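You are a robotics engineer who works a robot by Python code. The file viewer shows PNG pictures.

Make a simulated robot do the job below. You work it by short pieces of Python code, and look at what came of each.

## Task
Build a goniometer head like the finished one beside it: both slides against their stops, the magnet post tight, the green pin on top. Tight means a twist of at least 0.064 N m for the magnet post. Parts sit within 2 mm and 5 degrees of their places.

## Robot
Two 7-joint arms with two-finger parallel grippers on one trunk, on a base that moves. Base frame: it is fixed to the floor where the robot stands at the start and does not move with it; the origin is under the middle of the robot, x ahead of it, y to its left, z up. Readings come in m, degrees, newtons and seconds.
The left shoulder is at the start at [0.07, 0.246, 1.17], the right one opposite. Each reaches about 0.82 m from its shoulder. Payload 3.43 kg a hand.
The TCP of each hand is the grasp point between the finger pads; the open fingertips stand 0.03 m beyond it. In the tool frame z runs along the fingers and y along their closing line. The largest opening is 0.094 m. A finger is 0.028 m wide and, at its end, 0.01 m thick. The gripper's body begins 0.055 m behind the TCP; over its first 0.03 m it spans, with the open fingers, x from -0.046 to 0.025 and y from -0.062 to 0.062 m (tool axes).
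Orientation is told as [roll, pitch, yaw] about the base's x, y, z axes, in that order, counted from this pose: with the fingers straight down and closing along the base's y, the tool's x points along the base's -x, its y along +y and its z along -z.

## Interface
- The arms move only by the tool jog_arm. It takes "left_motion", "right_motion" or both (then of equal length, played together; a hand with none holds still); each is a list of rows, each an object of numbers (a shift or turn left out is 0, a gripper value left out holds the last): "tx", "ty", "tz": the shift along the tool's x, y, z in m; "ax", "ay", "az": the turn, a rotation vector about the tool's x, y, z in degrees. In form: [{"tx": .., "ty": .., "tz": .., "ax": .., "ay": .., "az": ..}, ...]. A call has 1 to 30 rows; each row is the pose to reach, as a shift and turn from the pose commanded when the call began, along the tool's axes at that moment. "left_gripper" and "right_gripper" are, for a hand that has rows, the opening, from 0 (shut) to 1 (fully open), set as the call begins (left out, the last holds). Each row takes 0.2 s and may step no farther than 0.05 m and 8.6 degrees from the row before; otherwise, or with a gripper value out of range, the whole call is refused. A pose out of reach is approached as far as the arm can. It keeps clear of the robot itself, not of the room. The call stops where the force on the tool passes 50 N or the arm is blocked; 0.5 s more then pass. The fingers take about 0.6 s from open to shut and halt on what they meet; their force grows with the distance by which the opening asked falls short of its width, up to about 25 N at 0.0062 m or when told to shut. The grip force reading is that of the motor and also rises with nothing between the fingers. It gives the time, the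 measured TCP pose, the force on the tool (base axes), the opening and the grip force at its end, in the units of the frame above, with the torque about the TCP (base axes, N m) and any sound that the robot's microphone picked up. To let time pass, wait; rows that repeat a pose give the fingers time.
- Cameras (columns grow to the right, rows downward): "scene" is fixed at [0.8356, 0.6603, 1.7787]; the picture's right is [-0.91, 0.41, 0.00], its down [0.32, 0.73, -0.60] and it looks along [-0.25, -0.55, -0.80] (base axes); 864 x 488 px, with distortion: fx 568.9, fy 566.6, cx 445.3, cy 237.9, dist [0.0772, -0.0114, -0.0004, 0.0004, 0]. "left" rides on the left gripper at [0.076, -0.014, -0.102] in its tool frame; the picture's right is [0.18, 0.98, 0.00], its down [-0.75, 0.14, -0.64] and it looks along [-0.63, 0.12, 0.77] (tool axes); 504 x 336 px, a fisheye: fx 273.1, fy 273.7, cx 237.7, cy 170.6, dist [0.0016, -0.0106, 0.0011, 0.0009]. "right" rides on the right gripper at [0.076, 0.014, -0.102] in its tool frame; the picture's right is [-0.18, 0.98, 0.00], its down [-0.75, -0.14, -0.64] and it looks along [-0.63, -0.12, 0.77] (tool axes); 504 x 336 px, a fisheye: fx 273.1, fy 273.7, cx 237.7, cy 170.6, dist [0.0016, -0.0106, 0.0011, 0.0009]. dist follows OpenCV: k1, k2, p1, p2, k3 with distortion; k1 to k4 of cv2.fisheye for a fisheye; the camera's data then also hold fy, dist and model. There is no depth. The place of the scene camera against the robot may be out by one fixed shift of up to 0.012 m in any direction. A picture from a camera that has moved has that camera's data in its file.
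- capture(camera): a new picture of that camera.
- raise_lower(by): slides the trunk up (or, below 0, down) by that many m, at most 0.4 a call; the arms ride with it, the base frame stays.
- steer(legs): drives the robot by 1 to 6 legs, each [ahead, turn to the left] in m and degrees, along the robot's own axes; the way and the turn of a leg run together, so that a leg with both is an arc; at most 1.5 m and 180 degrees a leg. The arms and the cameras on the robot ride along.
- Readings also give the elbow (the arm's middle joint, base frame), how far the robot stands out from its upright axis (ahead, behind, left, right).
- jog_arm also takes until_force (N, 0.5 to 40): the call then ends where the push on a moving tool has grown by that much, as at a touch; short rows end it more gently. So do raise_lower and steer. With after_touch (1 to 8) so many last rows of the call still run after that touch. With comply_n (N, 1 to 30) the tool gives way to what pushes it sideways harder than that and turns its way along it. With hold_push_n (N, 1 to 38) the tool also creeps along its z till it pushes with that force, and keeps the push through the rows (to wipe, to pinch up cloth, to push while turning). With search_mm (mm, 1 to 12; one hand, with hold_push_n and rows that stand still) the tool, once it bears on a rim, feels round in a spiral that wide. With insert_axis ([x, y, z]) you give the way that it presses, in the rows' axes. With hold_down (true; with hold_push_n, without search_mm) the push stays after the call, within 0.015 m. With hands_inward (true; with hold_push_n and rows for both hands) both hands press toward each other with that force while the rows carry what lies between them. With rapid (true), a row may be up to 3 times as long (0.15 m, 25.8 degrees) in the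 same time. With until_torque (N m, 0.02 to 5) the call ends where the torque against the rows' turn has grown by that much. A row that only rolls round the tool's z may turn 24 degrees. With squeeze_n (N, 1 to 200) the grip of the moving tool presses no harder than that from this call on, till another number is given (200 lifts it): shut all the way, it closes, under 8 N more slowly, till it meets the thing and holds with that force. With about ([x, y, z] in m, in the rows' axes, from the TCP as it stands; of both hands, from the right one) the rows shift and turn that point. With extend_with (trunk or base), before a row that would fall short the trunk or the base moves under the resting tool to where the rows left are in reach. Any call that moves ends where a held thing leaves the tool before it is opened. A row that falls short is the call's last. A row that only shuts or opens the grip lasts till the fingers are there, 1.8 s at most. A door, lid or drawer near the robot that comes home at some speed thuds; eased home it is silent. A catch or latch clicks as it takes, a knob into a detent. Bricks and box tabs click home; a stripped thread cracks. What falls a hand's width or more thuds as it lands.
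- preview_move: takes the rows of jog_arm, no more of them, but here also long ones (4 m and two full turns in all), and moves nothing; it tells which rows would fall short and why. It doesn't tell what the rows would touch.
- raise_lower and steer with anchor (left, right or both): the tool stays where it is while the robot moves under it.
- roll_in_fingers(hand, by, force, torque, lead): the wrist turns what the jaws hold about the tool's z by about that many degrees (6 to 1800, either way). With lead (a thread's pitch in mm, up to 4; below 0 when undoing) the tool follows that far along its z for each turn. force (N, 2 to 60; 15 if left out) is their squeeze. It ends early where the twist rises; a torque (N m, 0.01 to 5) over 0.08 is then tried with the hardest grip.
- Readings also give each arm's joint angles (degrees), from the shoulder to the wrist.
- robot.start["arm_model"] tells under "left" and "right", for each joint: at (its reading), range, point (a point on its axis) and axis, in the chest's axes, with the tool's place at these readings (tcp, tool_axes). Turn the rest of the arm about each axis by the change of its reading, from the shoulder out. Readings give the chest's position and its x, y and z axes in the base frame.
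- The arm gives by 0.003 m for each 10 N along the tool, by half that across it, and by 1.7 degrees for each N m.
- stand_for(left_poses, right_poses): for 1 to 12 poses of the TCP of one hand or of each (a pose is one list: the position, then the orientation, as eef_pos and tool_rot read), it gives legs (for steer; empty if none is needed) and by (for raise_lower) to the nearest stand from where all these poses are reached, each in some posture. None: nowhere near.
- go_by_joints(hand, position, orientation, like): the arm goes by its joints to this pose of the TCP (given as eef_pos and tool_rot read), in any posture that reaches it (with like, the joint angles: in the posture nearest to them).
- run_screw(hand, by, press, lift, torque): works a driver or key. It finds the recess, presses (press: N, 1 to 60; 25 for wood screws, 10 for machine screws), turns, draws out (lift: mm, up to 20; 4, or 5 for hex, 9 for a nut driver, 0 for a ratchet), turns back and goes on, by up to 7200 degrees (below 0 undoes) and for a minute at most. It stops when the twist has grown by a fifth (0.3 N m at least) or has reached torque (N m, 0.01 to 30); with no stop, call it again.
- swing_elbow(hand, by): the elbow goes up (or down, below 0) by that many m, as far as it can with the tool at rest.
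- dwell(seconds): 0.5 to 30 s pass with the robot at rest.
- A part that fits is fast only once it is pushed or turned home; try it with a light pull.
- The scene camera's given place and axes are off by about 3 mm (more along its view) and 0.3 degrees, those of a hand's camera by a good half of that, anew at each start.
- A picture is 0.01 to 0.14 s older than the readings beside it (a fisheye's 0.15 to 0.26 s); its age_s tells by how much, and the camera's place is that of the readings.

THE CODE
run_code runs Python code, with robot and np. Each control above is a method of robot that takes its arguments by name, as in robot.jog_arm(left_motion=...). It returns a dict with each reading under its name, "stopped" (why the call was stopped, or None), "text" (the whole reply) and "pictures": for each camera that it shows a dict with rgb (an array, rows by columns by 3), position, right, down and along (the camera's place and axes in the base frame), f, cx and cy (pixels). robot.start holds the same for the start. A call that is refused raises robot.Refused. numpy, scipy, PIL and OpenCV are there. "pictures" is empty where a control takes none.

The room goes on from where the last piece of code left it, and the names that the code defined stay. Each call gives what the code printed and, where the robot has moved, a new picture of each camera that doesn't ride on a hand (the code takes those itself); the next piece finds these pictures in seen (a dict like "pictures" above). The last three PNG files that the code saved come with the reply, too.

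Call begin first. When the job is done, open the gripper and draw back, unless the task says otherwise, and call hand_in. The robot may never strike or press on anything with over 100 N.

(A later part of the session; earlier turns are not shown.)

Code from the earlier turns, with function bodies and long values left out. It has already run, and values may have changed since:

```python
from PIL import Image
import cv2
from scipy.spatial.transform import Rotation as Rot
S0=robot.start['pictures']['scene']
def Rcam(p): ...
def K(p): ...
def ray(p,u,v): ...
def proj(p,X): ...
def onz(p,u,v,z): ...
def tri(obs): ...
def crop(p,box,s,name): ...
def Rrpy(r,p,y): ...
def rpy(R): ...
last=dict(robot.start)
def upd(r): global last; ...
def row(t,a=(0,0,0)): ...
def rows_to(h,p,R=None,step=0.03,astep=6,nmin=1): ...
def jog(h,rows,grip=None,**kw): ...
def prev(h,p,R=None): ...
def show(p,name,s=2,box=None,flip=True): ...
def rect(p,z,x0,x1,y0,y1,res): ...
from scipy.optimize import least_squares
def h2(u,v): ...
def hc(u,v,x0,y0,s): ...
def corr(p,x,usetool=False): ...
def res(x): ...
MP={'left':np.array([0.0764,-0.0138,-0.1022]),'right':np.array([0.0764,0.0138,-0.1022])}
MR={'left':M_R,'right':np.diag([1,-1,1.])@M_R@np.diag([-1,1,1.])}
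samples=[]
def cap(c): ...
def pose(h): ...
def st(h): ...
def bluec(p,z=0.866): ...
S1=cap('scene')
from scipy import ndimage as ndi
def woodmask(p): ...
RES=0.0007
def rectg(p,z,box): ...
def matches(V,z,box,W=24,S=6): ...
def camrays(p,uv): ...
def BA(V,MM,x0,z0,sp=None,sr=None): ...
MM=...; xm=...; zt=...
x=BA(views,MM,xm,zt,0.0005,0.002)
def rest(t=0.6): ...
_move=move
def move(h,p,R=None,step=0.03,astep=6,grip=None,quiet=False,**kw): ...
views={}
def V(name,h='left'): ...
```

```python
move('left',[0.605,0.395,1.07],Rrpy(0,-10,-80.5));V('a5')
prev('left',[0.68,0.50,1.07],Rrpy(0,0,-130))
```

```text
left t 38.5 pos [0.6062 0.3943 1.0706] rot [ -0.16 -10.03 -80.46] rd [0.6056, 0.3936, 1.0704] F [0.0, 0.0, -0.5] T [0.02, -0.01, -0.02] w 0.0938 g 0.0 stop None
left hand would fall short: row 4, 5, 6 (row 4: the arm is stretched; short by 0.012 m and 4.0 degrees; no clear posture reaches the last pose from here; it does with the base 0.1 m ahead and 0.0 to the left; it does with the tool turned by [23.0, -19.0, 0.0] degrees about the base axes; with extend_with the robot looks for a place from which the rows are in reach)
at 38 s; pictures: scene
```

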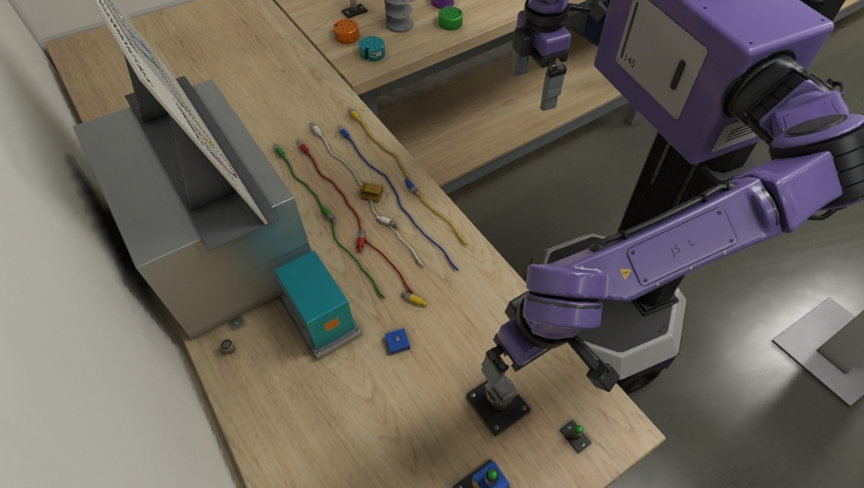

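```python
move('left',[0.55,0.40,1.03],Rrpy(0,0,-30));V('a6')
move('left',[0.57,0.37,0.99],Rrpy(0,0,9.5));V('a7')
move('left',[0.59,0.374,0.97],Rrpy(0,-35,9.5),step=0.015);V('a8')
move('left',[0.61,0.37,1.02],Rrpy(0,0,55));V('a9')
move('left',[0.615,0.37,0.99],Rrpy(0,0,99.5));V('a10')
move('left',[0.614,0.362,0.965],Rrpy(0,-35,99.5),step=0.015);V('a11')
move('left',[0.63,0.38,1.04],Rrpy(0,-30,85));V('a12')
prev('left',[0.69,0.45,0.995],Rrpy(0,-35,80))
```

```text
left t 41.2 pos [0.5504 0.3999 1.0284] rot [  0.21   0.21 -29.97] rd [0.5508, 0.3994, 1.0302] F [0.3, -0.2, -0.1] T [-0.01, -0.02, -0.01] w 0.0938 g 0.0 stop None
left t 43.7 pos [0.5695 0.3704 0.9897] rot [0.17 0.01 9.59] rd [0.5707, 0.3712, 0.9912] F [-0.6, -0.8, 0.5] T [0.0, -0.01, 0.0] w 0.0938 g 0.0 stop None
left t 46.1 pos [0.5885 0.3746 0.9713] rot [  0.08 -35.     9.55] rd [0.5887, 0.3737, 0.9709] F [-0.3, -0.7, -0.3] T [-0.01, 0.01, 0.03] w 0.0938 g 0.1 stop None
left t 49.0 pos [0.6115 0.3701 1.0189] rot [-0.43  0.16 54.44] rd [0.6121, 0.3687, 1.0183] F [0.4, -0.2, -1.2] T [-0.01, 0.03, 0.02] w 0.0938 g 0.1 stop None
left t 51.6 pos [0.6154 0.37   0.9907] rot [ 6.000e-02 -1.600e-01  9.976e+01] rd [0.6152, 0.3693, 0.9896] F [0.5, 0.2, -0.1] T [-0.02, -0.02, 0.0] w 0.0938 g 0.1 stop None
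left t 53.9 pos [0.6136 0.3611 0.9659] rot [ -0.17 -34.89  99.51] rd [0.6133, 0.3599, 0.965] F [-0.3, 0.6, 0.0] T [-0.01, 0.02, -0.01] w 0.0938 g 0.0 stop None
left t 55.5 pos [0.6296 0.3821 1.0416] rot [  0.45 -29.91  84.77] rd [0.6305, 0.3816, 1.0384] F [0.2, 0.1, 0.9] T [0.04, 0.01, -0.01] w 0.0938 g 0.0 stop None
every row is in reach
at 56 s; pictures: scene
```

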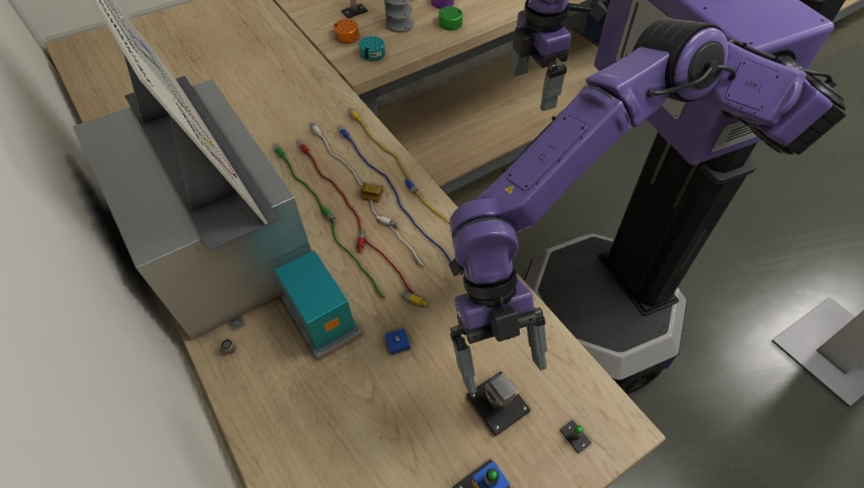

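```python
move('left',[0.69,0.43,1.02],Rrpy(0,-35,80),step=0.02)
move('left',[0.692,0.452,0.995],Rrpy(0,-35,80),step=0.01);V('a13')
show(views['a13'],'a.png')
xm=np.array([1.5,1.,-2,0,0,0])/1000; zt=0.851
for it in range(2):
    MM=matches({k:corr(p,xm) for k,p in views.items()},zt,(0.42,0.9,0.05,0.6))
    x=BA(views,MM,xm,zt); xm=x[:6];zt=x[6]
x=BA(views,MM,xm,zt,0.0005,0.002)
for i,k in enumerate(views): print(k,sum((m[0]==k)or(m[1]==k) for m in MM),(x[7+6*i:10+6*i]*1000).round(2),np.degrees(x[10+6*i:13+6*i]).round(2))
```

```text
left t 57.7 pos [0.6889 0.4313 1.0188] rot [ -0.29 -34.9   80.32] rd [0.6895, 0.4293, 1.0179] F [-0.6, 0.3, -0.1] T [-0.05, 0.01, -0.02] w 0.0938 g 0.1 stop None
left t 59.6 pos [0.693  0.4507 0.9953] rot [  0.36 -34.94  80.05] rd [0.6945, 0.4498, 0.9941] F [0.1, -0.1, 1.2] T [-0.01, 0.02, -0.02] w 0.0938 g 0.1 stop None
n 1242 rms 2.58 med 1.067 mount [ 1.56  0.13 -1.34] [ 0.089  0.239 -0.357] z 0.84888
n 1237 rms 2.56 med 1.031 mount [ 1.59  0.26 -1.32] [ 0.112  0.24  -0.372] z 0.84892
n 1237 rms 0.296 med 0.159 mount [ 0.69 -0.8  -1.74] [-0.089  0.233 -0.049] z 0.84949
a0 114 [ 0.32 -0.01 -0.21] [-0.06 -0.    0.01]
a1 194 [-0.01 -0.32  0.46] [-0.08 -0.06  0.05]
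a2 320 [ 0.03 -0.12 -0.52] [ 0.02 -0.04 -0.01]
a3 320 [0.1  0.11 0.93] [0.03 0.05 0.05]
a4 192 [-0.16  0.53 -0.39] [ 0.    0.08 -0.03]
a5 344 [-1.13  0.14 -0.32] [ 0.07  0.07 -0.04]
a6 209 [ 0.29  0.57 -1.13] [0.05 0.01 0.08]
a7 152 [0.01 1.25 0.36] [-0.03 -0.05  0.05]
a8 95 [-0.35  0.4   0.41] [-0.02 -0.08 -0.04]
a9 137 [-0.06 -0.38 -0.45] [-0.02  0.08 -0.03]
a10 245 [0.86 0.09 0.2 ] [-0.03  0.02 -0.12]
a11 89 [ 0.06 -0.76 -0.22] [-0.07  0.01 -0.02]
a12 23 [ 0.12 -0.86  0.46] [ 0.05 -0.   -0.02]
a13 40 [-0.3  -0.49  0.15] [ 0.03 -0.    0.01]
at 60 s; pictures: scene, a.png
```

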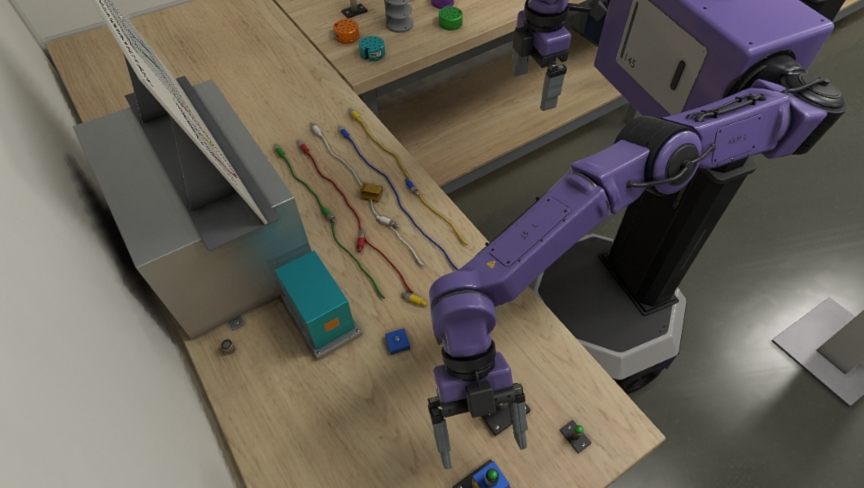

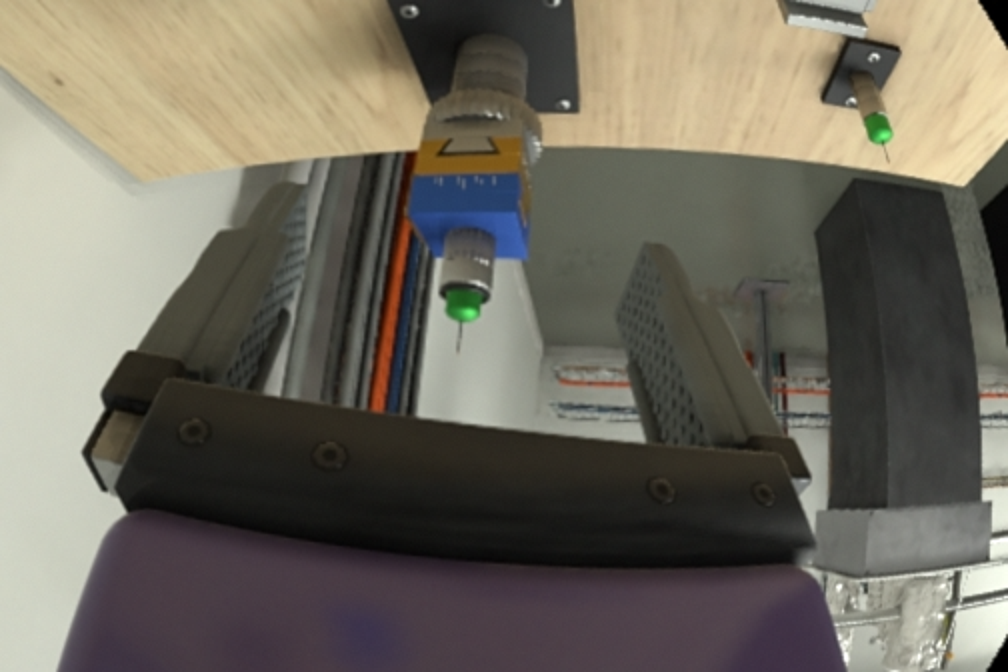

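```python
sp_=np.array([s_[0] for s_ in samples]); u_=np.unique(sp_.round(5),axis=0); print(len(u_),u_.mean(0).round(5),u_.std(0).round(5))
MP['left']=u_.mean(0); MR['left']=Rot.from_matrix(np.array([s_[1] for s_ in samples])).mean().as_matrix(); print(MR['left'].T.round(4))
def avgpos(p):
    q=dict(p); h=p['hand']; q['position']=0.5*(p['position']+p['rd'][0]+Rcam(p)@MR[h].T@MP[h]); return q
VA={k:avgpos(p) for k,p in views.items()}
xm=x[:6];zt=x[6]
Q={k:corr(corr(views[k],x),x[7+6*i:13+6*i]) for i,k in enumerate(views)}
MM=matches(Q,zt,(0.42,0.9,0.05,0.6))
x=BA(VA,MM,xm,zt,0.0004,0.0012); xm=x[:6];zt=x[6]
MAP={k:corr(corr(VA[k],x),x[7+6*i:13+6*i]) for i,k in enumerate(VA)}
print((x[7:].reshape(-1,6)[:,:3].std(0)*1000).round(2))
crop(MAP['a13'],(190,50,290,190),7,'a.png')
crop(MAP['a11'],(180,30,290,140),9,'b.png')
crop(MAP['a8'],(185,40,295,140),9,'c.png')
```

```text
22 [ 0.076   -0.01345 -0.10218] [0.00102 0.00095 0.0011 ]
[[ 1.839e-01  9.829e-01  4.000e-04]
 [-7.538e-01  1.413e-01 -6.417e-01]
 [-6.308e-01  1.177e-01  7.669e-01]]
n 1224 rms 0.276 med 0.144 mount [ 0.48 -0.64 -2.16] [-0.091  0.227 -0.04 ] z 0.84948
[0.31 0.25 0.44]
at 60 s; pictures: a.png, b.png, c.png
```

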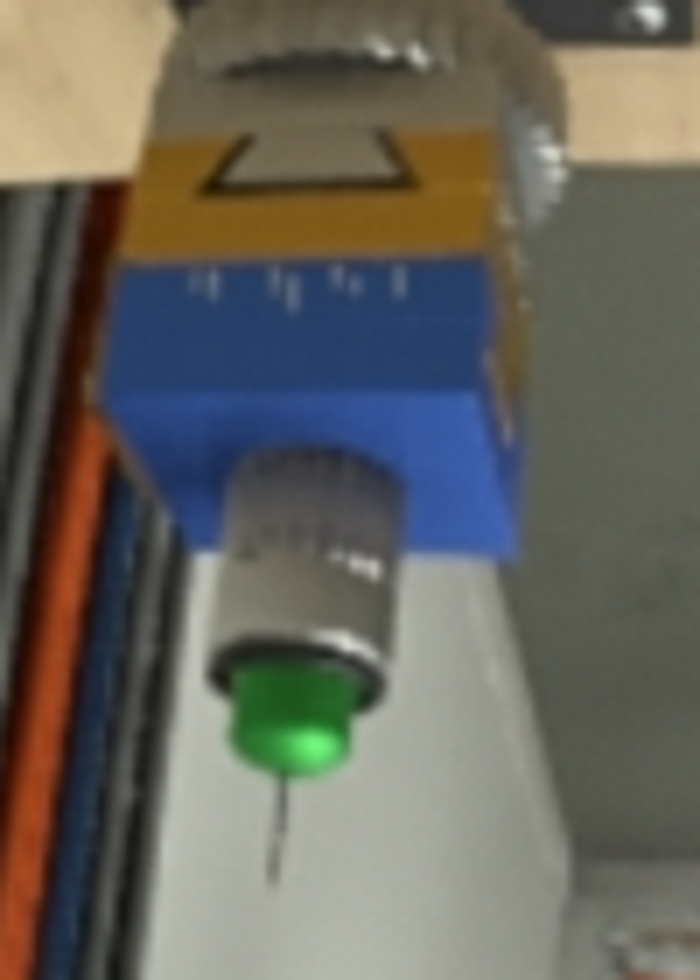

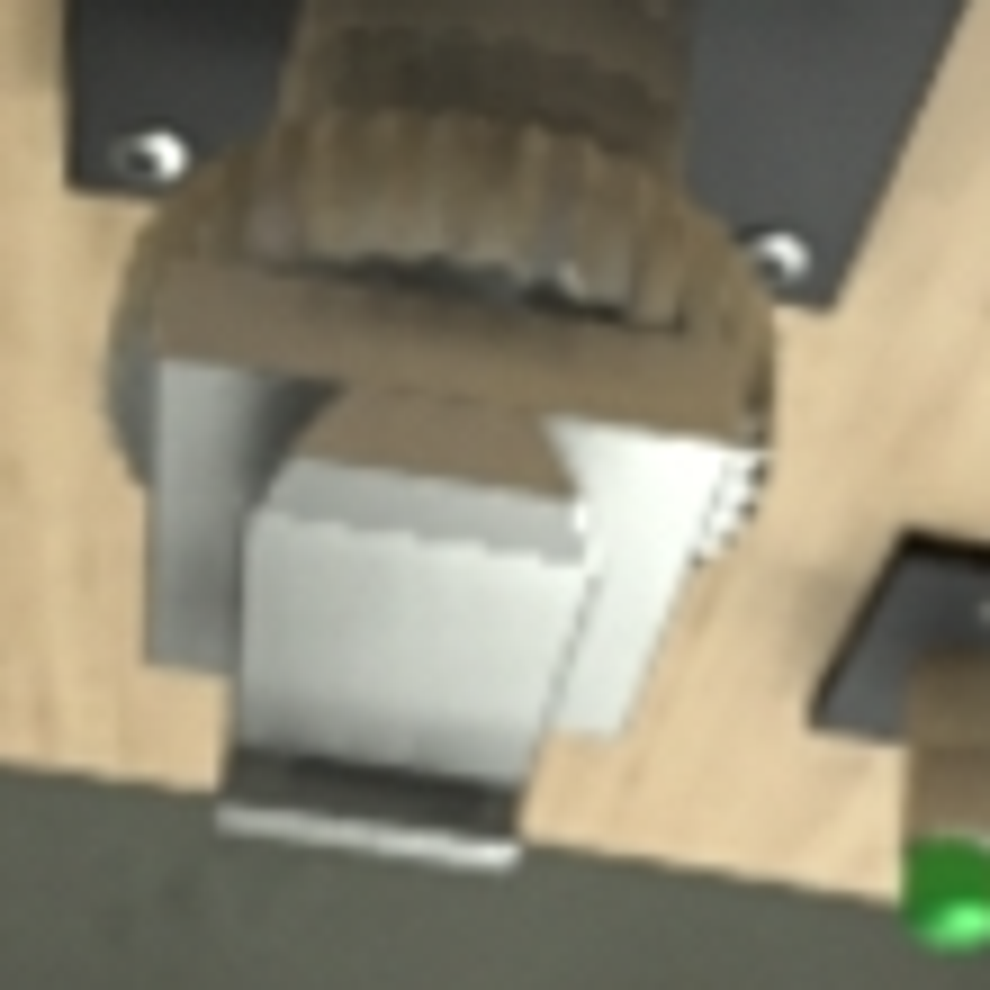

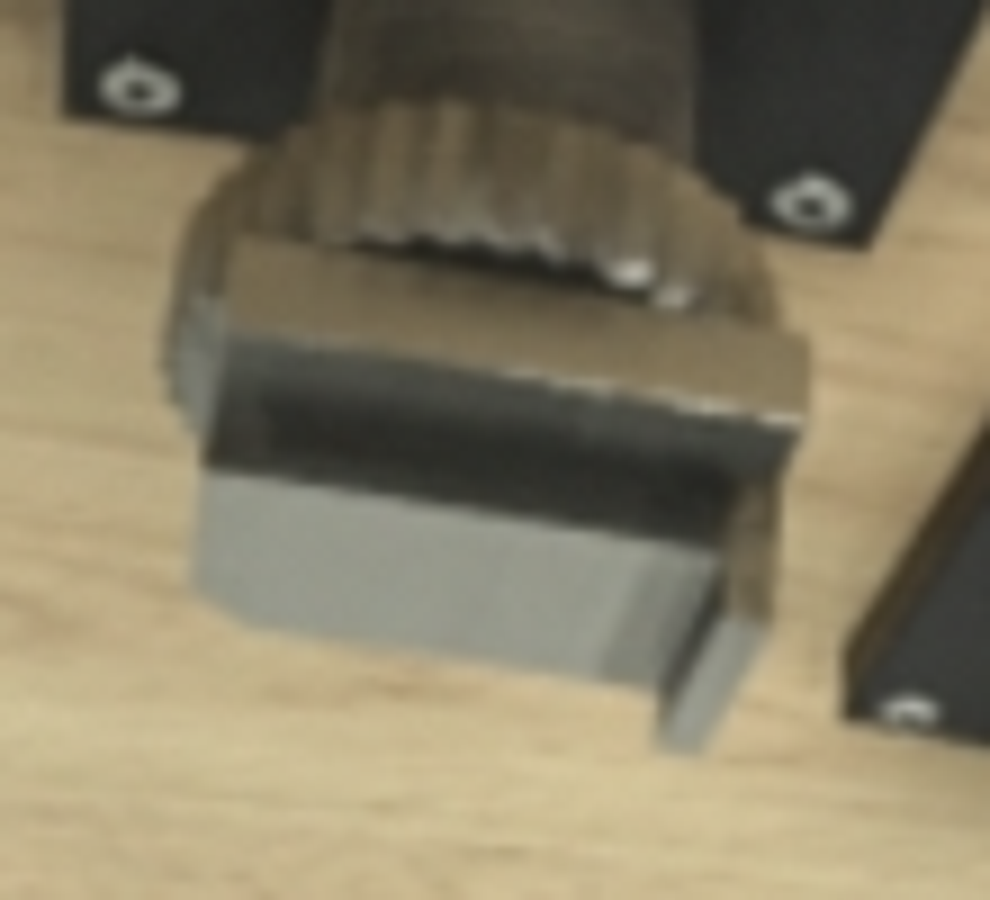

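```python
def Rz(a): return Rot.from_euler('z',a,degrees=True).as_matrix()
# stand local (mm): u along table x, v along table y, w up from the shoulder
def standpts(d):
    hw,hl,hl2,rt,rh,ch,nw,nh,nb,sh,t=d
    return dict(sFR=(hw,-hl,0),sNR=(-hw,-hl,0),sFL=(hw,hl2,0),sNL=(-hw,hl2,0),bNR=(-hw,-hl,-t),bNL=(-hw,hl2,-t),
      rF0=(rt,-hl+ch,rh),rN0=(-rt,-hl+ch,rh),rN1=(-rt,hl,rh),rF1=(rt,hl,rh),nF=(nw,-hl,nh),nN=(-nw,-hl,nh),nbN=(-nb,-hl,0),nbF=(nb,-hl,0),
      tN0=(-rt,hl,sh),tN1=(-rt,hl2,sh),tF0=(rt,hl,sh),tF1=(rt,hl2,sh))
A11=lambda u,v:hc(u,v,180,30,9);A8=lambda u,v:hc(u,v,185,40,9)
ob=[('a11','sFR',A11(163,360)),('a11','sFL',A11(147,662)),('a11','sNL',A11(620,738)),('a11','rF0',A11(252,510)),('a11','rN0',A11(590,565)),('a11','nF',A11(297,455)),('a11','nN',A11(578,497)),('a11','nbN',A11(538,415)),('a11','tF1',A11(218,828)),('a11','tN1',A11(515,868)),('a11','tN0',A11(520,848)),('a11','tF0',A11(222,805)),
('a8','sNR',A8(228,330)),('a8','sNL',A8(803,425)),('a8','bNR',A8(240,235)),('a8','bNL',A8(810,340)),('a8','rN1',A8(718,550)),('a8','rF0',A8(250,627)),('a8','tN0',A8(727,615)),('a8','tN1',A8(768,622)),('a8','tF0',A8(660,748)),('a8','tF1',A8(702,752))]
def W(c,yaw,P): return np.array(c)+np.array(P,float)@Rz(yaw).T/1000
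def res(x):
    P=standpts(x[4:]); return np.concatenate([proj(MAP[k],W(x[:3]/1000,x[3],P[n]))[0]-uv for k,n,uv in ob])
s=least_squares(res,np.r_[619,378,925,10,16,16,18,10,7,3,8,5,5,12,6.]); print(s.x.round(2),np.sqrt(np.mean(s.fun**2))); print(s.fun.round(1))
xs_=s.x
def overlay(p,segs,box,s,name=None,col=(255,0,255)):
    im=np.array(Image.fromarray(p['rgb']).crop(box).resize((int((box[2]-box[0])*s),int((box[3]-box[1])*s)),Image.BICUBIC))
    for sg in segs:
        sg=np.array(sg); pts=np.concatenate([np.linspace(a,b,6) for a,b in zip(sg[:-1],sg[1:])])
        uv=(proj(p,pts)-np.array(box[:2])+.5)*s-.5
        cv2.polylines(im,[np.round(uv*16).astype(np.int32)],False,col,1,cv2.LINE_AA,4)
    if name: Image.fromarray(im).save(name)
    return im
def around(p,X,h=50):
    u,v=proj(p,X)[0]; u=int(u);v=int(v); return (u-h,v-h,u+h,v+h)
def standsegs(x):
    P={k:W(x[:3]/1000,x[3],v) for k,v in standpts(x[4:]).items()}
    return [[P[k] for k in l.split()] for l in ['sFR sNR sNL sFL sFR','sNR bNR bNL sNL','rF0 rN0 rN1 rF1 rF0','rF0 nF nN rN0','nF nbF','nN nbN','tN0 tN1 tF1 tF0 tN0']]
ims=[overlay(MAP[k],standsegs(xs_),around(MAP[k],xs_[:3]/1000,45),5.5) for k in ['a11','a8','a4','a3','a10','a7']]
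Image.fromarray(np.vstack([np.hstack(ims[:3]),np.hstack(ims[3:])])).save('a.png')
```

```text
[619.1  378.02 918.97  10.3   17.45  17.82  21.15  10.58   7.05   4.45
   8.34   5.44   5.48  11.96   7.41] 0.35494958048913644
[-0.5 -0.2  0.8  0.4  0.1 -0.1 -0.2  0.   0.9  0.  -0.2 -0.2 -0.2  0.1
 -0.   0.1  0.3 -0.5 -0.4 -0.1 -0.2  0.1  0.  -0.2 -0.3 -0.3  0.2  0.
  0.3  0.4 -0.1 -0.4  0.9  0.5  0.2 -0.4 -0.6  0.2  0.2  0.4 -0.4 -0.2
 -0.3  0.1]
at 60 s; pictures: a.png
```

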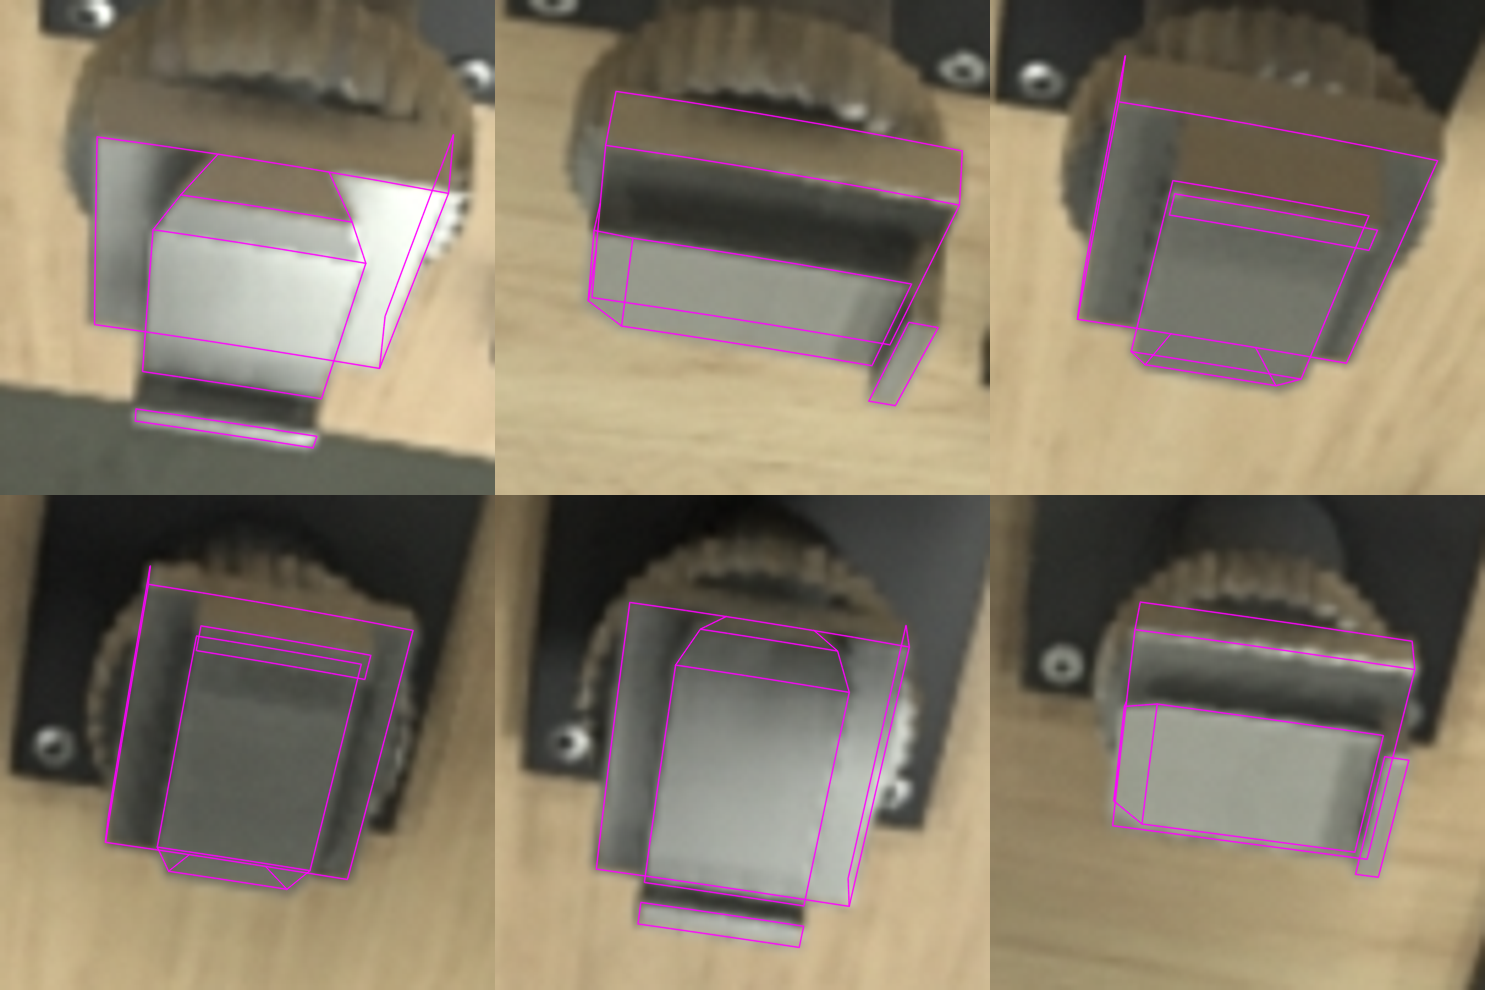

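```python
SC=xs_[:3]/1000; SY=xs_[3]
# pattern
Pc=np.array([0.6988,0.4978,0.919])
A13=lambda u,v:hc(u,v,190,50,7)
def box_segs(c,yaw,hx,hy,z0,z1):
    o=[]
    for z in (z0,z1): o.append(W(c,yaw,[(hx,hy,z),(hx,-hy,z),(-hx,-hy,z),(-hx,hy,z),(hx,hy,z)]))
    for a in (1,-1):
        for b in (1,-1): o.append(W(c,yaw,[(a*hx,b*hy,z0),(a*hx,b*hy,z1)]))
    return o
def circ(c,r,z): return np.array(c)+np.array([(r*np.cos(t),r*np.sin(t),z) for t in np.linspace(0,2*np.pi,25)])/1000
ims=[]
for k in ['a13','a3','a6','a7','a5','a9']:
    ims.append(overlay(MAP[k],box_segs(Pc,SY,17.5,17.5,0,14)+box_segs(Pc,SY,17.5,17.5,14,28),around(MAP[k],Pc+[0,0,0.025],55),4.5))
Image.fromarray(np.vstack([np.hstack(ims[:3]),np.hstack(ims[3:])])).save('a.png')
print(robot.stand_for(left_poses=[[0.997,0.095,0.885,0,-25,-70]]))
print(robot.stand_for(left_poses=[[0.997,0.095,0.885,0,-25,-70],[0.619,0.378,0.95,0,0,100],[0.646,-0.144,0.885,0,0,40]]))
print(robot.stand_for(left_poses=[[0.619,0.378,0.95,0,0,100],[0.646,-0.144,0.885,0,0,40],[0.726,0.205,0.885,0,0,0]]))
```

```text
{'stopped': None, 'text': 'legs: [[0.0, 18.4], [0.2372, 0.0], [0.0, -78.4]]\nby: -0.1', 'legs': [[0.0, 18.4], [0.2372, 0.0], [0.0, -78.4]], 'by': -0.1, 'pictures': {}}
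{'stopped': None, 'text': 'legs: [[0.0, 18.4], [0.2372, 0.0], [0.0, -78.4]]\nby: 0.0', 'legs': [[0.0, 18.4], [0.2372, 0.0], [0.0, -78.4]], 'by': 0.0, 'pictures': {}}
{'stopped': None, 'text': 'legs: [[0.0, -18.4], [0.2372, 0.0], [0.0, 18.4]]\nby: 0.0', 'legs': [[0.0, -18.4], [0.2372, 0.0], [0.0, 18.4]], 'by': 0.0, 'pictures': {}}
at 60 s; pictures: scene, a.png
```

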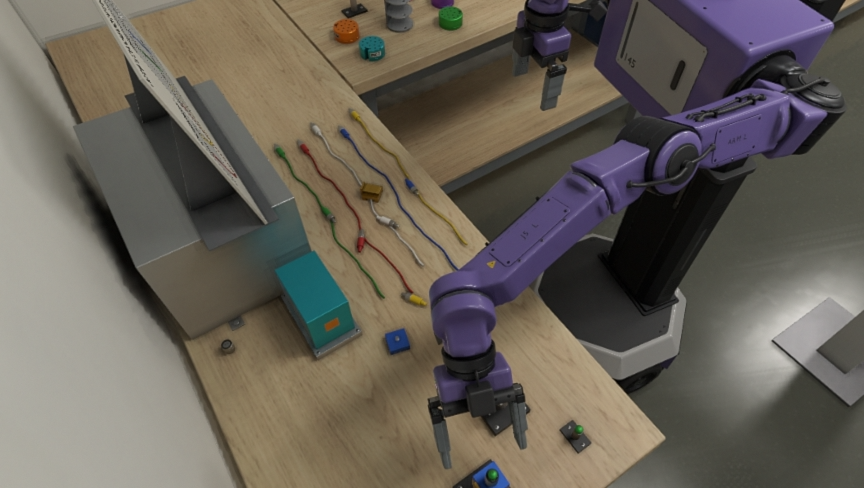

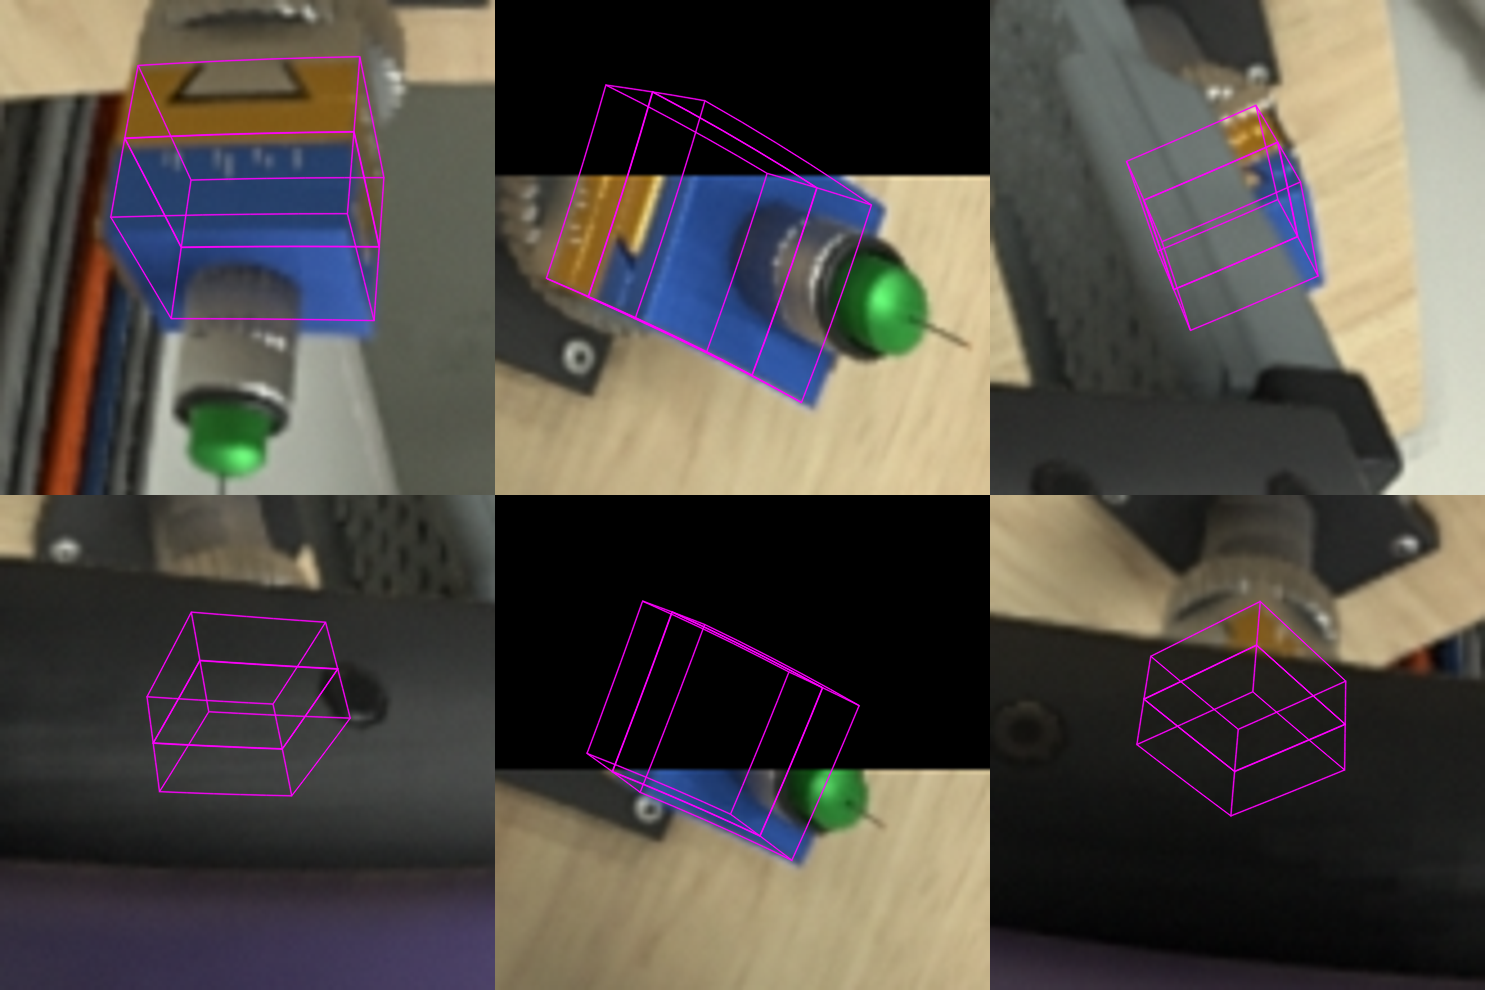

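```python
def hand_tool(p):
    # true tool pose from a corrected view
    h=p['hand']; Rm=MR[h]@Rot.from_rotvec(XM[h][3:6]).as_matrix(); pm=MP[h]+MR[h]@XM[h][:3]
    tR=Rcam(p)@Rm.T; return p['position']-tR@pm,tR
XM={'left':xm.copy(),'right':np.zeros(6)}
MAPBOX=(0.42,0.9,0.05,0.6)
def locate(p,box=None,refs=None,verbose=True,sp=0.0006,sr=0.0015,S=6):
    q0=corr(avgpos(p),XM[p['hand']]); q=q0; e=np.zeros(6)
    box=box or MAPBOX
    for it in range(1):
        A,ma=rectg(q,zt,box); W_=24; out=[]
        for k in (refs or MAP):
            key=(k,box)
            if key not in RC: RC[key]=rectg(MAP[k],zt,box)
            B,mb=RC[key]; mm=ma&mb
            if mm.sum()<2500: continue
            for i in range(W_+S,A.shape[0]-W_-S,W_):
                for j in range(W_+S,A.shape[1]-W_-S,W_):
                    if not mm[i,j] or not mm[i-W_-3:i+W_+3,j-W_-3:j+W_+3].all():continue
                    c=cv2.matchTemplate(B[i-W_-S:i+W_+S,j-W_-S:j+W_+S],A[i-W_:i+W_,j-W_:j+W_],cv2.TM_CCOEFF_NORMED); u,v=np.unravel_index(c.argmax(),c.shape)
                    if c[u,v]<0.75 or not(0<u<2*S and 0<v<2*S):continue
                    g=np.array([c[u+1,v]-c[u-1,v],c[u,v+1]-c[u,v-1]])/2
                    Hs=-np.array([[c[u+1,v]+c[u-1,v]-2*c[u,v],0],[0,c[u,v+1]+c[u,v-1]-2*c[u,v]]]);Hs[0,1]=Hs[1,0]=-(c[u+1,v+1]+c[u-1,v-1]-c[u+1,v-1]-c[u-1,v+1])/4
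                    if np.linalg.eigvalsh(Hs)[0]<0.003:continue
                    d=np.array([u-S,v-S])+np.linalg.solve(Hs,g)
                    Pa=np.array([box[0]+(i-.5)*RES,box[2]+(j-.5)*RES,zt]); out.append((proj(q,Pa)[0],Pa[:2]+d*RES,np.linalg.cholesky(Hs/0.1).T))
        if len(out)<5:
            if verbose: print('locate: few matches',len(out))
            return q0
        ra=camrays(p,[o[0] for o in out]);Pb=np.array([o[1] for o in out]);Lw=np.array([o[2] for o in out])
        def res(e):
            q=corr(q0,e); d=ra@Rcam(q).T; h=q['position'][:2]+d[:,:2]*((zt-q['position'][2])/d[:,2])[:,None]
            return np.r_[(np.einsum('nij,nj->ni',Lw,h-Pb)/0.0002).ravel(),e[:3]/sp,e[3:]/sr]
        s=least_squares(res,e,x_scale=0.001,loss='soft_l1'); e=s.x; q=corr(q0,e)
    if verbose: print('locate n',len(out),'med',np.median(abs(s.fun[:-6])).round(2),'d',((q['position']-q0['position'])*1000).round(2),np.degrees(Rcam(q0)@e[3:]).round(2))
    return q
RC={}
move('left',[0.66,0.43,1.05],Rrpy(0,-30,60))
move('left',[0.62,0.48,1.05],Rrpy(0,-30,10))
move('left',[0.655,0.489,0.99],Rrpy(0,-35,10.3),step=0.015)
P1=locate(cap('left'));crop(P1,(180,50,290,200),7,'a.png')
move('left',[0.665,0.491,0.975],Rrpy(0,-48,10.3),step=0.01)
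P2=locate(cap('left'));crop(P2,(180,50,290,210),7,'b.png')
move('left',[0.60,0.48,1.03],Rrpy(0,-25,10.3),step=0.02)
```

```text
left t 62.0 pos [0.6578 0.4283 1.0504] rot [-1.000e-02 -3.037e+01  6.004e+01] rd [0.6592, 0.4282, 1.0488] F [0.4, 0.5, 0.3] T [0.01, 0.01, 0.0] w 0.0938 g 0.1 stop None
left t 65.0 pos [0.622  0.4816 1.0477] rot [  0.22 -29.9    9.53] rd [0.6217, 0.4814, 1.047] F [-0.2, -0.3, -1.1] T [0.0, -0.05, 0.04] w 0.0938 g 0.0 stop None
left t 67.8 pos [0.6553 0.4884 0.9919] rot [ -0.36 -35.05  10.45] rd [0.6552, 0.4884, 0.9918] F [0.6, 0.2, 0.3] T [-0.02, 0.02, 0.02] w 0.0938 g 0.0 stop None
locate n 39 med 0.11 d [-0.2  -0.61  0.03] [-0.04  0.01 -0.04]
left t 69.6 pos [0.6622 0.4898 0.9736] rot [  0.15 -48.12  10.08] rd [0.6646, 0.4888, 0.9749] F [0.6, -0.8, 0.0] T [-0.02, 0.04, -0.01] w 0.0938 g 0.1 stop None
locate: few matches 0
left t 71.7 pos [0.601  0.4794 1.03  ] rot [ -0.09 -25.07  10.66] rd [0.6026, 0.4813, 1.03] F [0.3, -0.2, -0.1] T [0.02, 0.0, -0.01] w 0.0938 g 0.1 stop None
at 72 s; pictures: scene, a.png, b.png
```

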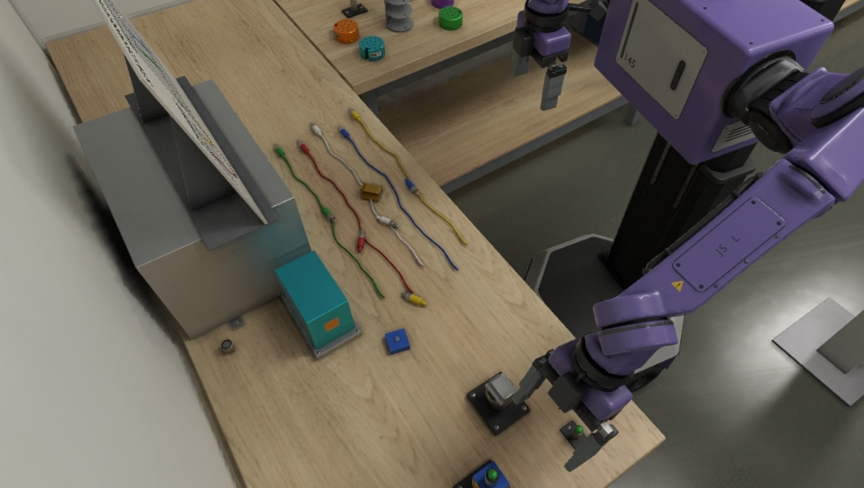

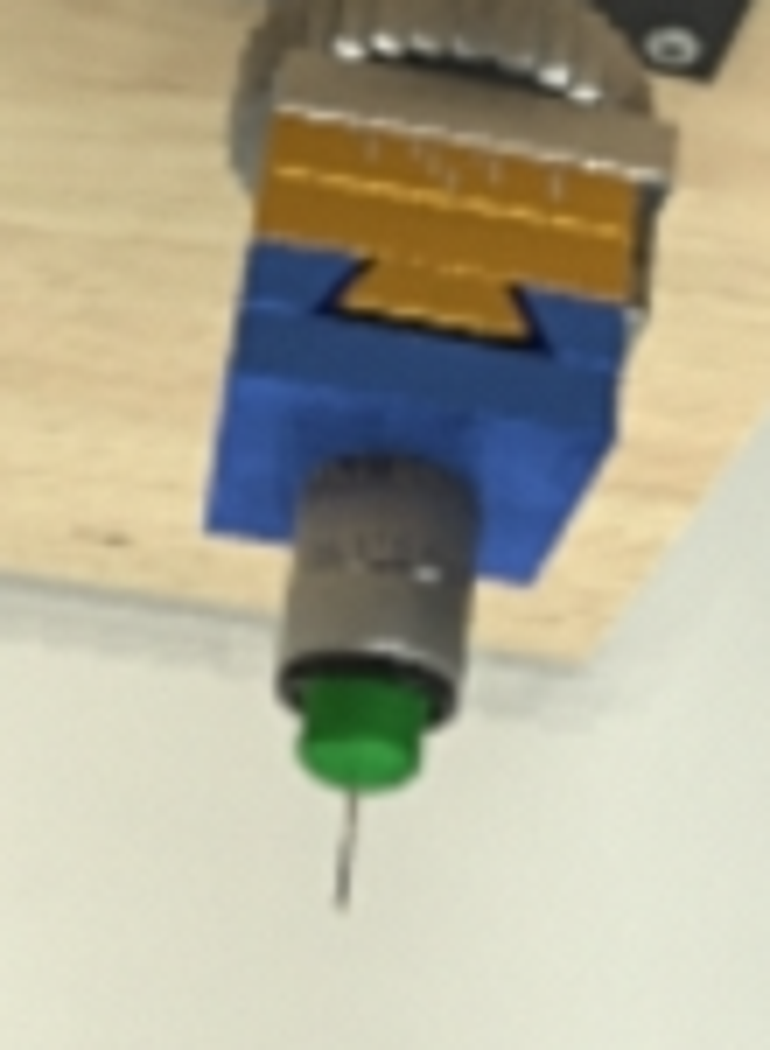

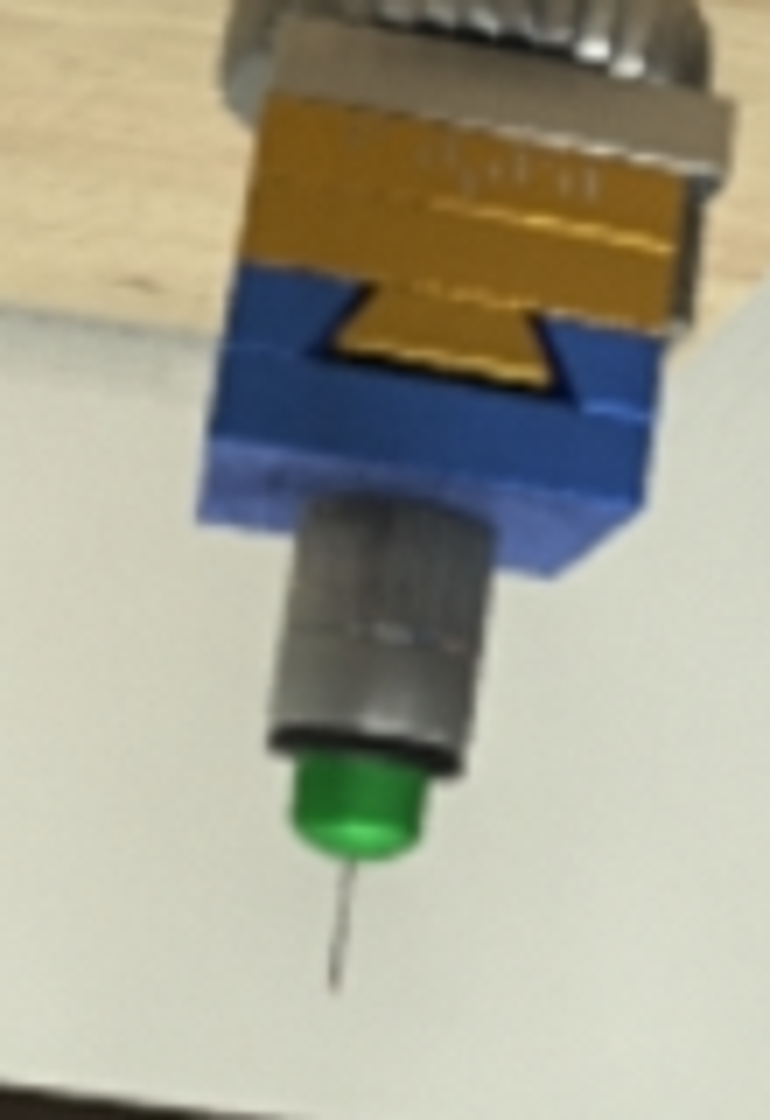

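```python
PV={'P1':P1,'a13':MAP['a13'],'P2':P2}
B1=lambda u,v:hc(u,v,180,50,7)
def patpts(d):
    h,z1,z2,gw,gh,gb,nw,nh,nb,g2w,g2h,zn=d
    return dict(oNR=(-h,-h,0),oNL=(-h,h,0),mNR=(-h,-h,z1),mNL=(-h,h,z1),tNR=(-h,-h,z2),tNL=(-h,h,z2),tFR=(h,-h,z2),tFL=(h,h,z2),oFR=(h,-h,0),mFR=(h,-h,z1),
     nbR=(-h,-nb,z1),nbL=(-h,nb,z1),nR=(-h,-nw,z1+nh),nL=(-h,nw,z1+nh),gR=(-h,-g2w,z1+g2h),gL=(-h,g2w,z1+g2h),GF=(gw,-h,gh),GN=(-gw,-h,gh),GbF=(gb,-h,0),GbN=(-gb,-h,0),tip=(0,0,zn))
ob=[('P1',n,B1(*uv)) for n,uv in dict(oNR=(275,110),oNL=(640,182),mNR=(252,238),mNL=(627,303),tNR=(235,372),tNL=(615,437),tFR=(205,530),tFL=(532,585),nbR=(375,258),nbL=(510,283),nR=(335,303),nL=(530,335),gR=(318,312),gL=(552,355),tip=(341,908)).items()]
ob+=[('a13',n,A13(*uv)) for n,uv in dict(oFR=(145,145),oNR=(492,132),mFR=(117,265),mNR=(490,257),tFR=(105,395),tNR=(483,390),tNL=(517,555),tFL=(185,548),GF=(200,195),GN=(420,190),GbF=(245,135),GbN=(385,130),tip=(272,882)).items()]
def res(x):
    P=patpts(x[4:]); return np.concatenate([proj(PV[k],W(x[:3]/1000,x[3],P[n]))[0]-uv for k,n,uv in ob])
s=least_squares(res,np.r_[699,498,919,10,17.5,15,30,11,7,7,8,5,6,11,7,80.]); print(s.x.round(2),np.sqrt(np.mean(s.fun**2)))
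xp=s.x;PC=xp[:3]/1000
sg=[circ(PC,9,xp[6]),circ(PC,9,xp[6]+22),circ(PC,6,xp[6]+22),circ(PC,6,xp[6]+31)]
ims=[overlay(PV[k],sg,around(PV[k],PC+[0,0,0.05],45),5.5) for k in PV]
Image.fromarray(np.hstack(ims)).save('a.png')
H=np.array([0.531,0.474,0.88])
ims=[overlay(MAP[k],[],around(MAP[k],H,35),5) for k in ['a6','a7','a8','a9','a10','a11','a12','a13']]
Image.fromarray(np.vstack([np.hstack(ims[:4]),np.hstack(ims[4:])])).save('b.png')
```

```text
[699.27 498.48 919.76   9.59  17.84  14.96  29.34  10.93   6.99   7.07
   9.1    5.45   6.4   10.91   6.94  71.6 ] 0.3868864854723387
at 72 s; pictures: a.png, b.png
```

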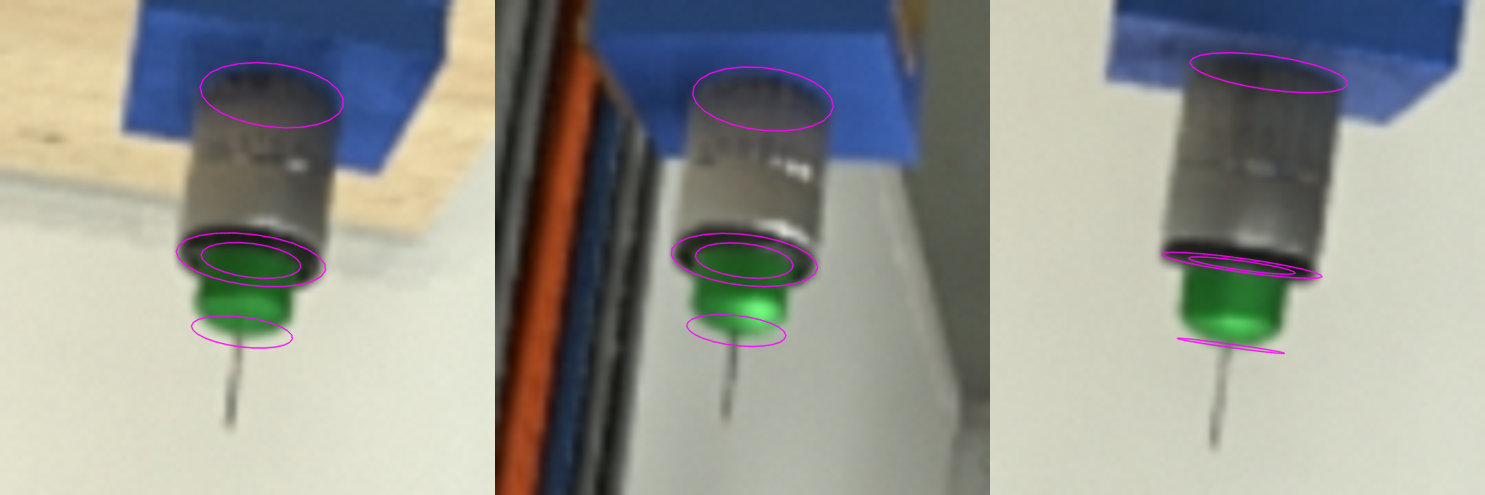

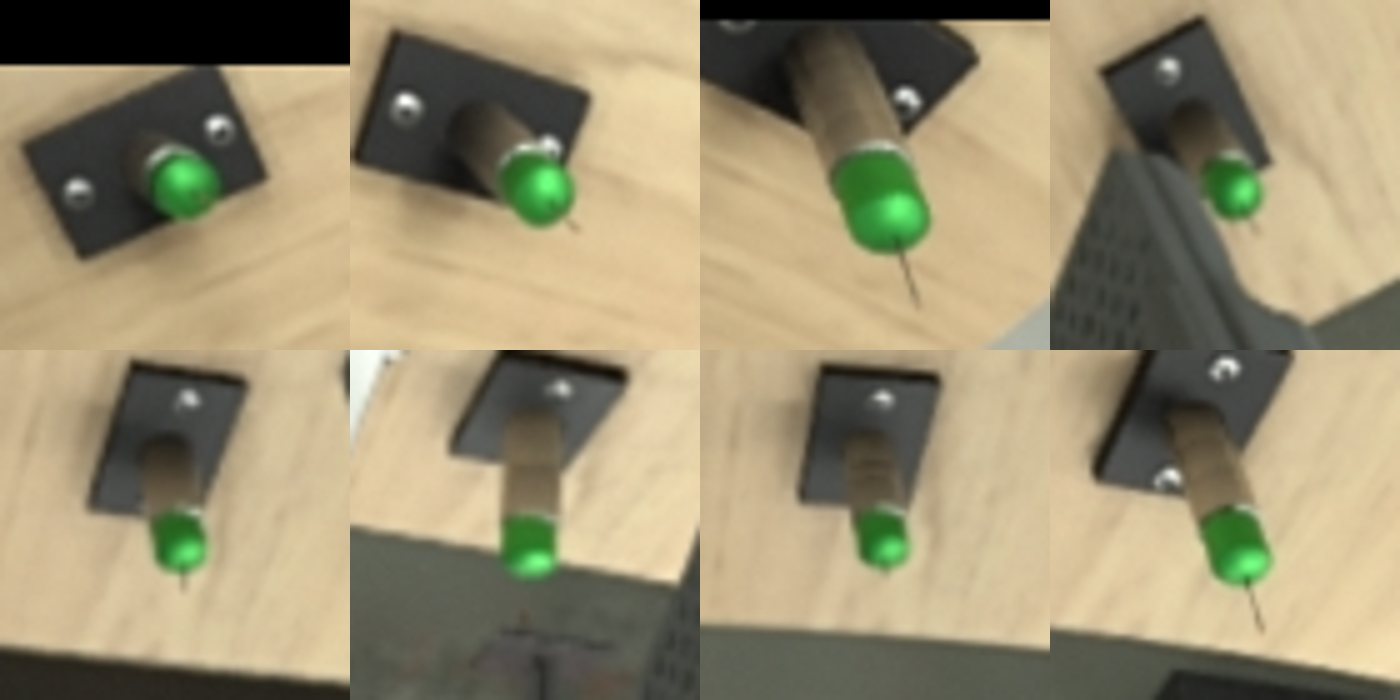

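```python
move('left',[0.55,0.44,1.10],Rrpy(0,0,10))
move('left',[0.42,0.36,1.14],Rrpy(0,0,10))
a=cap('left');b=cap('right');show(a,'a.png');show(b,'b.png')
print('floor stand',onz(S0,775,341,0.01).round(2),onz(S0,830,298,0.01).round(2))
print('bench2',onz(S0,357,92,.85).round(2),onz(S0,520,25,.85).round(2))
print(last['stands out'])
```

```text
left t 73.7 pos [0.5518 0.4397 1.1011] rot [0.04 0.   9.92] rd [0.55, 0.4404, 1.0998] F [-0.1, -0.5, 0.1] T [0.0, 0.0, 0.02] w 0.0938 g 0.0 stop None
left t 76.1 pos [0.4199 0.3608 1.138 ] rot [0.03 0.34 9.85] rd [0.4208, 0.3611, 1.138] F [-0.5, 0.4, -0.8] T [0.01, -0.03, -0.01] w 0.0938 g 0.0 stop None
floor stand [-0.54  0.28  0.01] [-0.83  0.23  0.01]
bench2 [ 0.56 -0.5   0.85] [ 0.05 -0.59  0.85]
[0.469, 0.272, 0.425, 0.421]
at 76 s; pictures: scene, a.png, b.png
```

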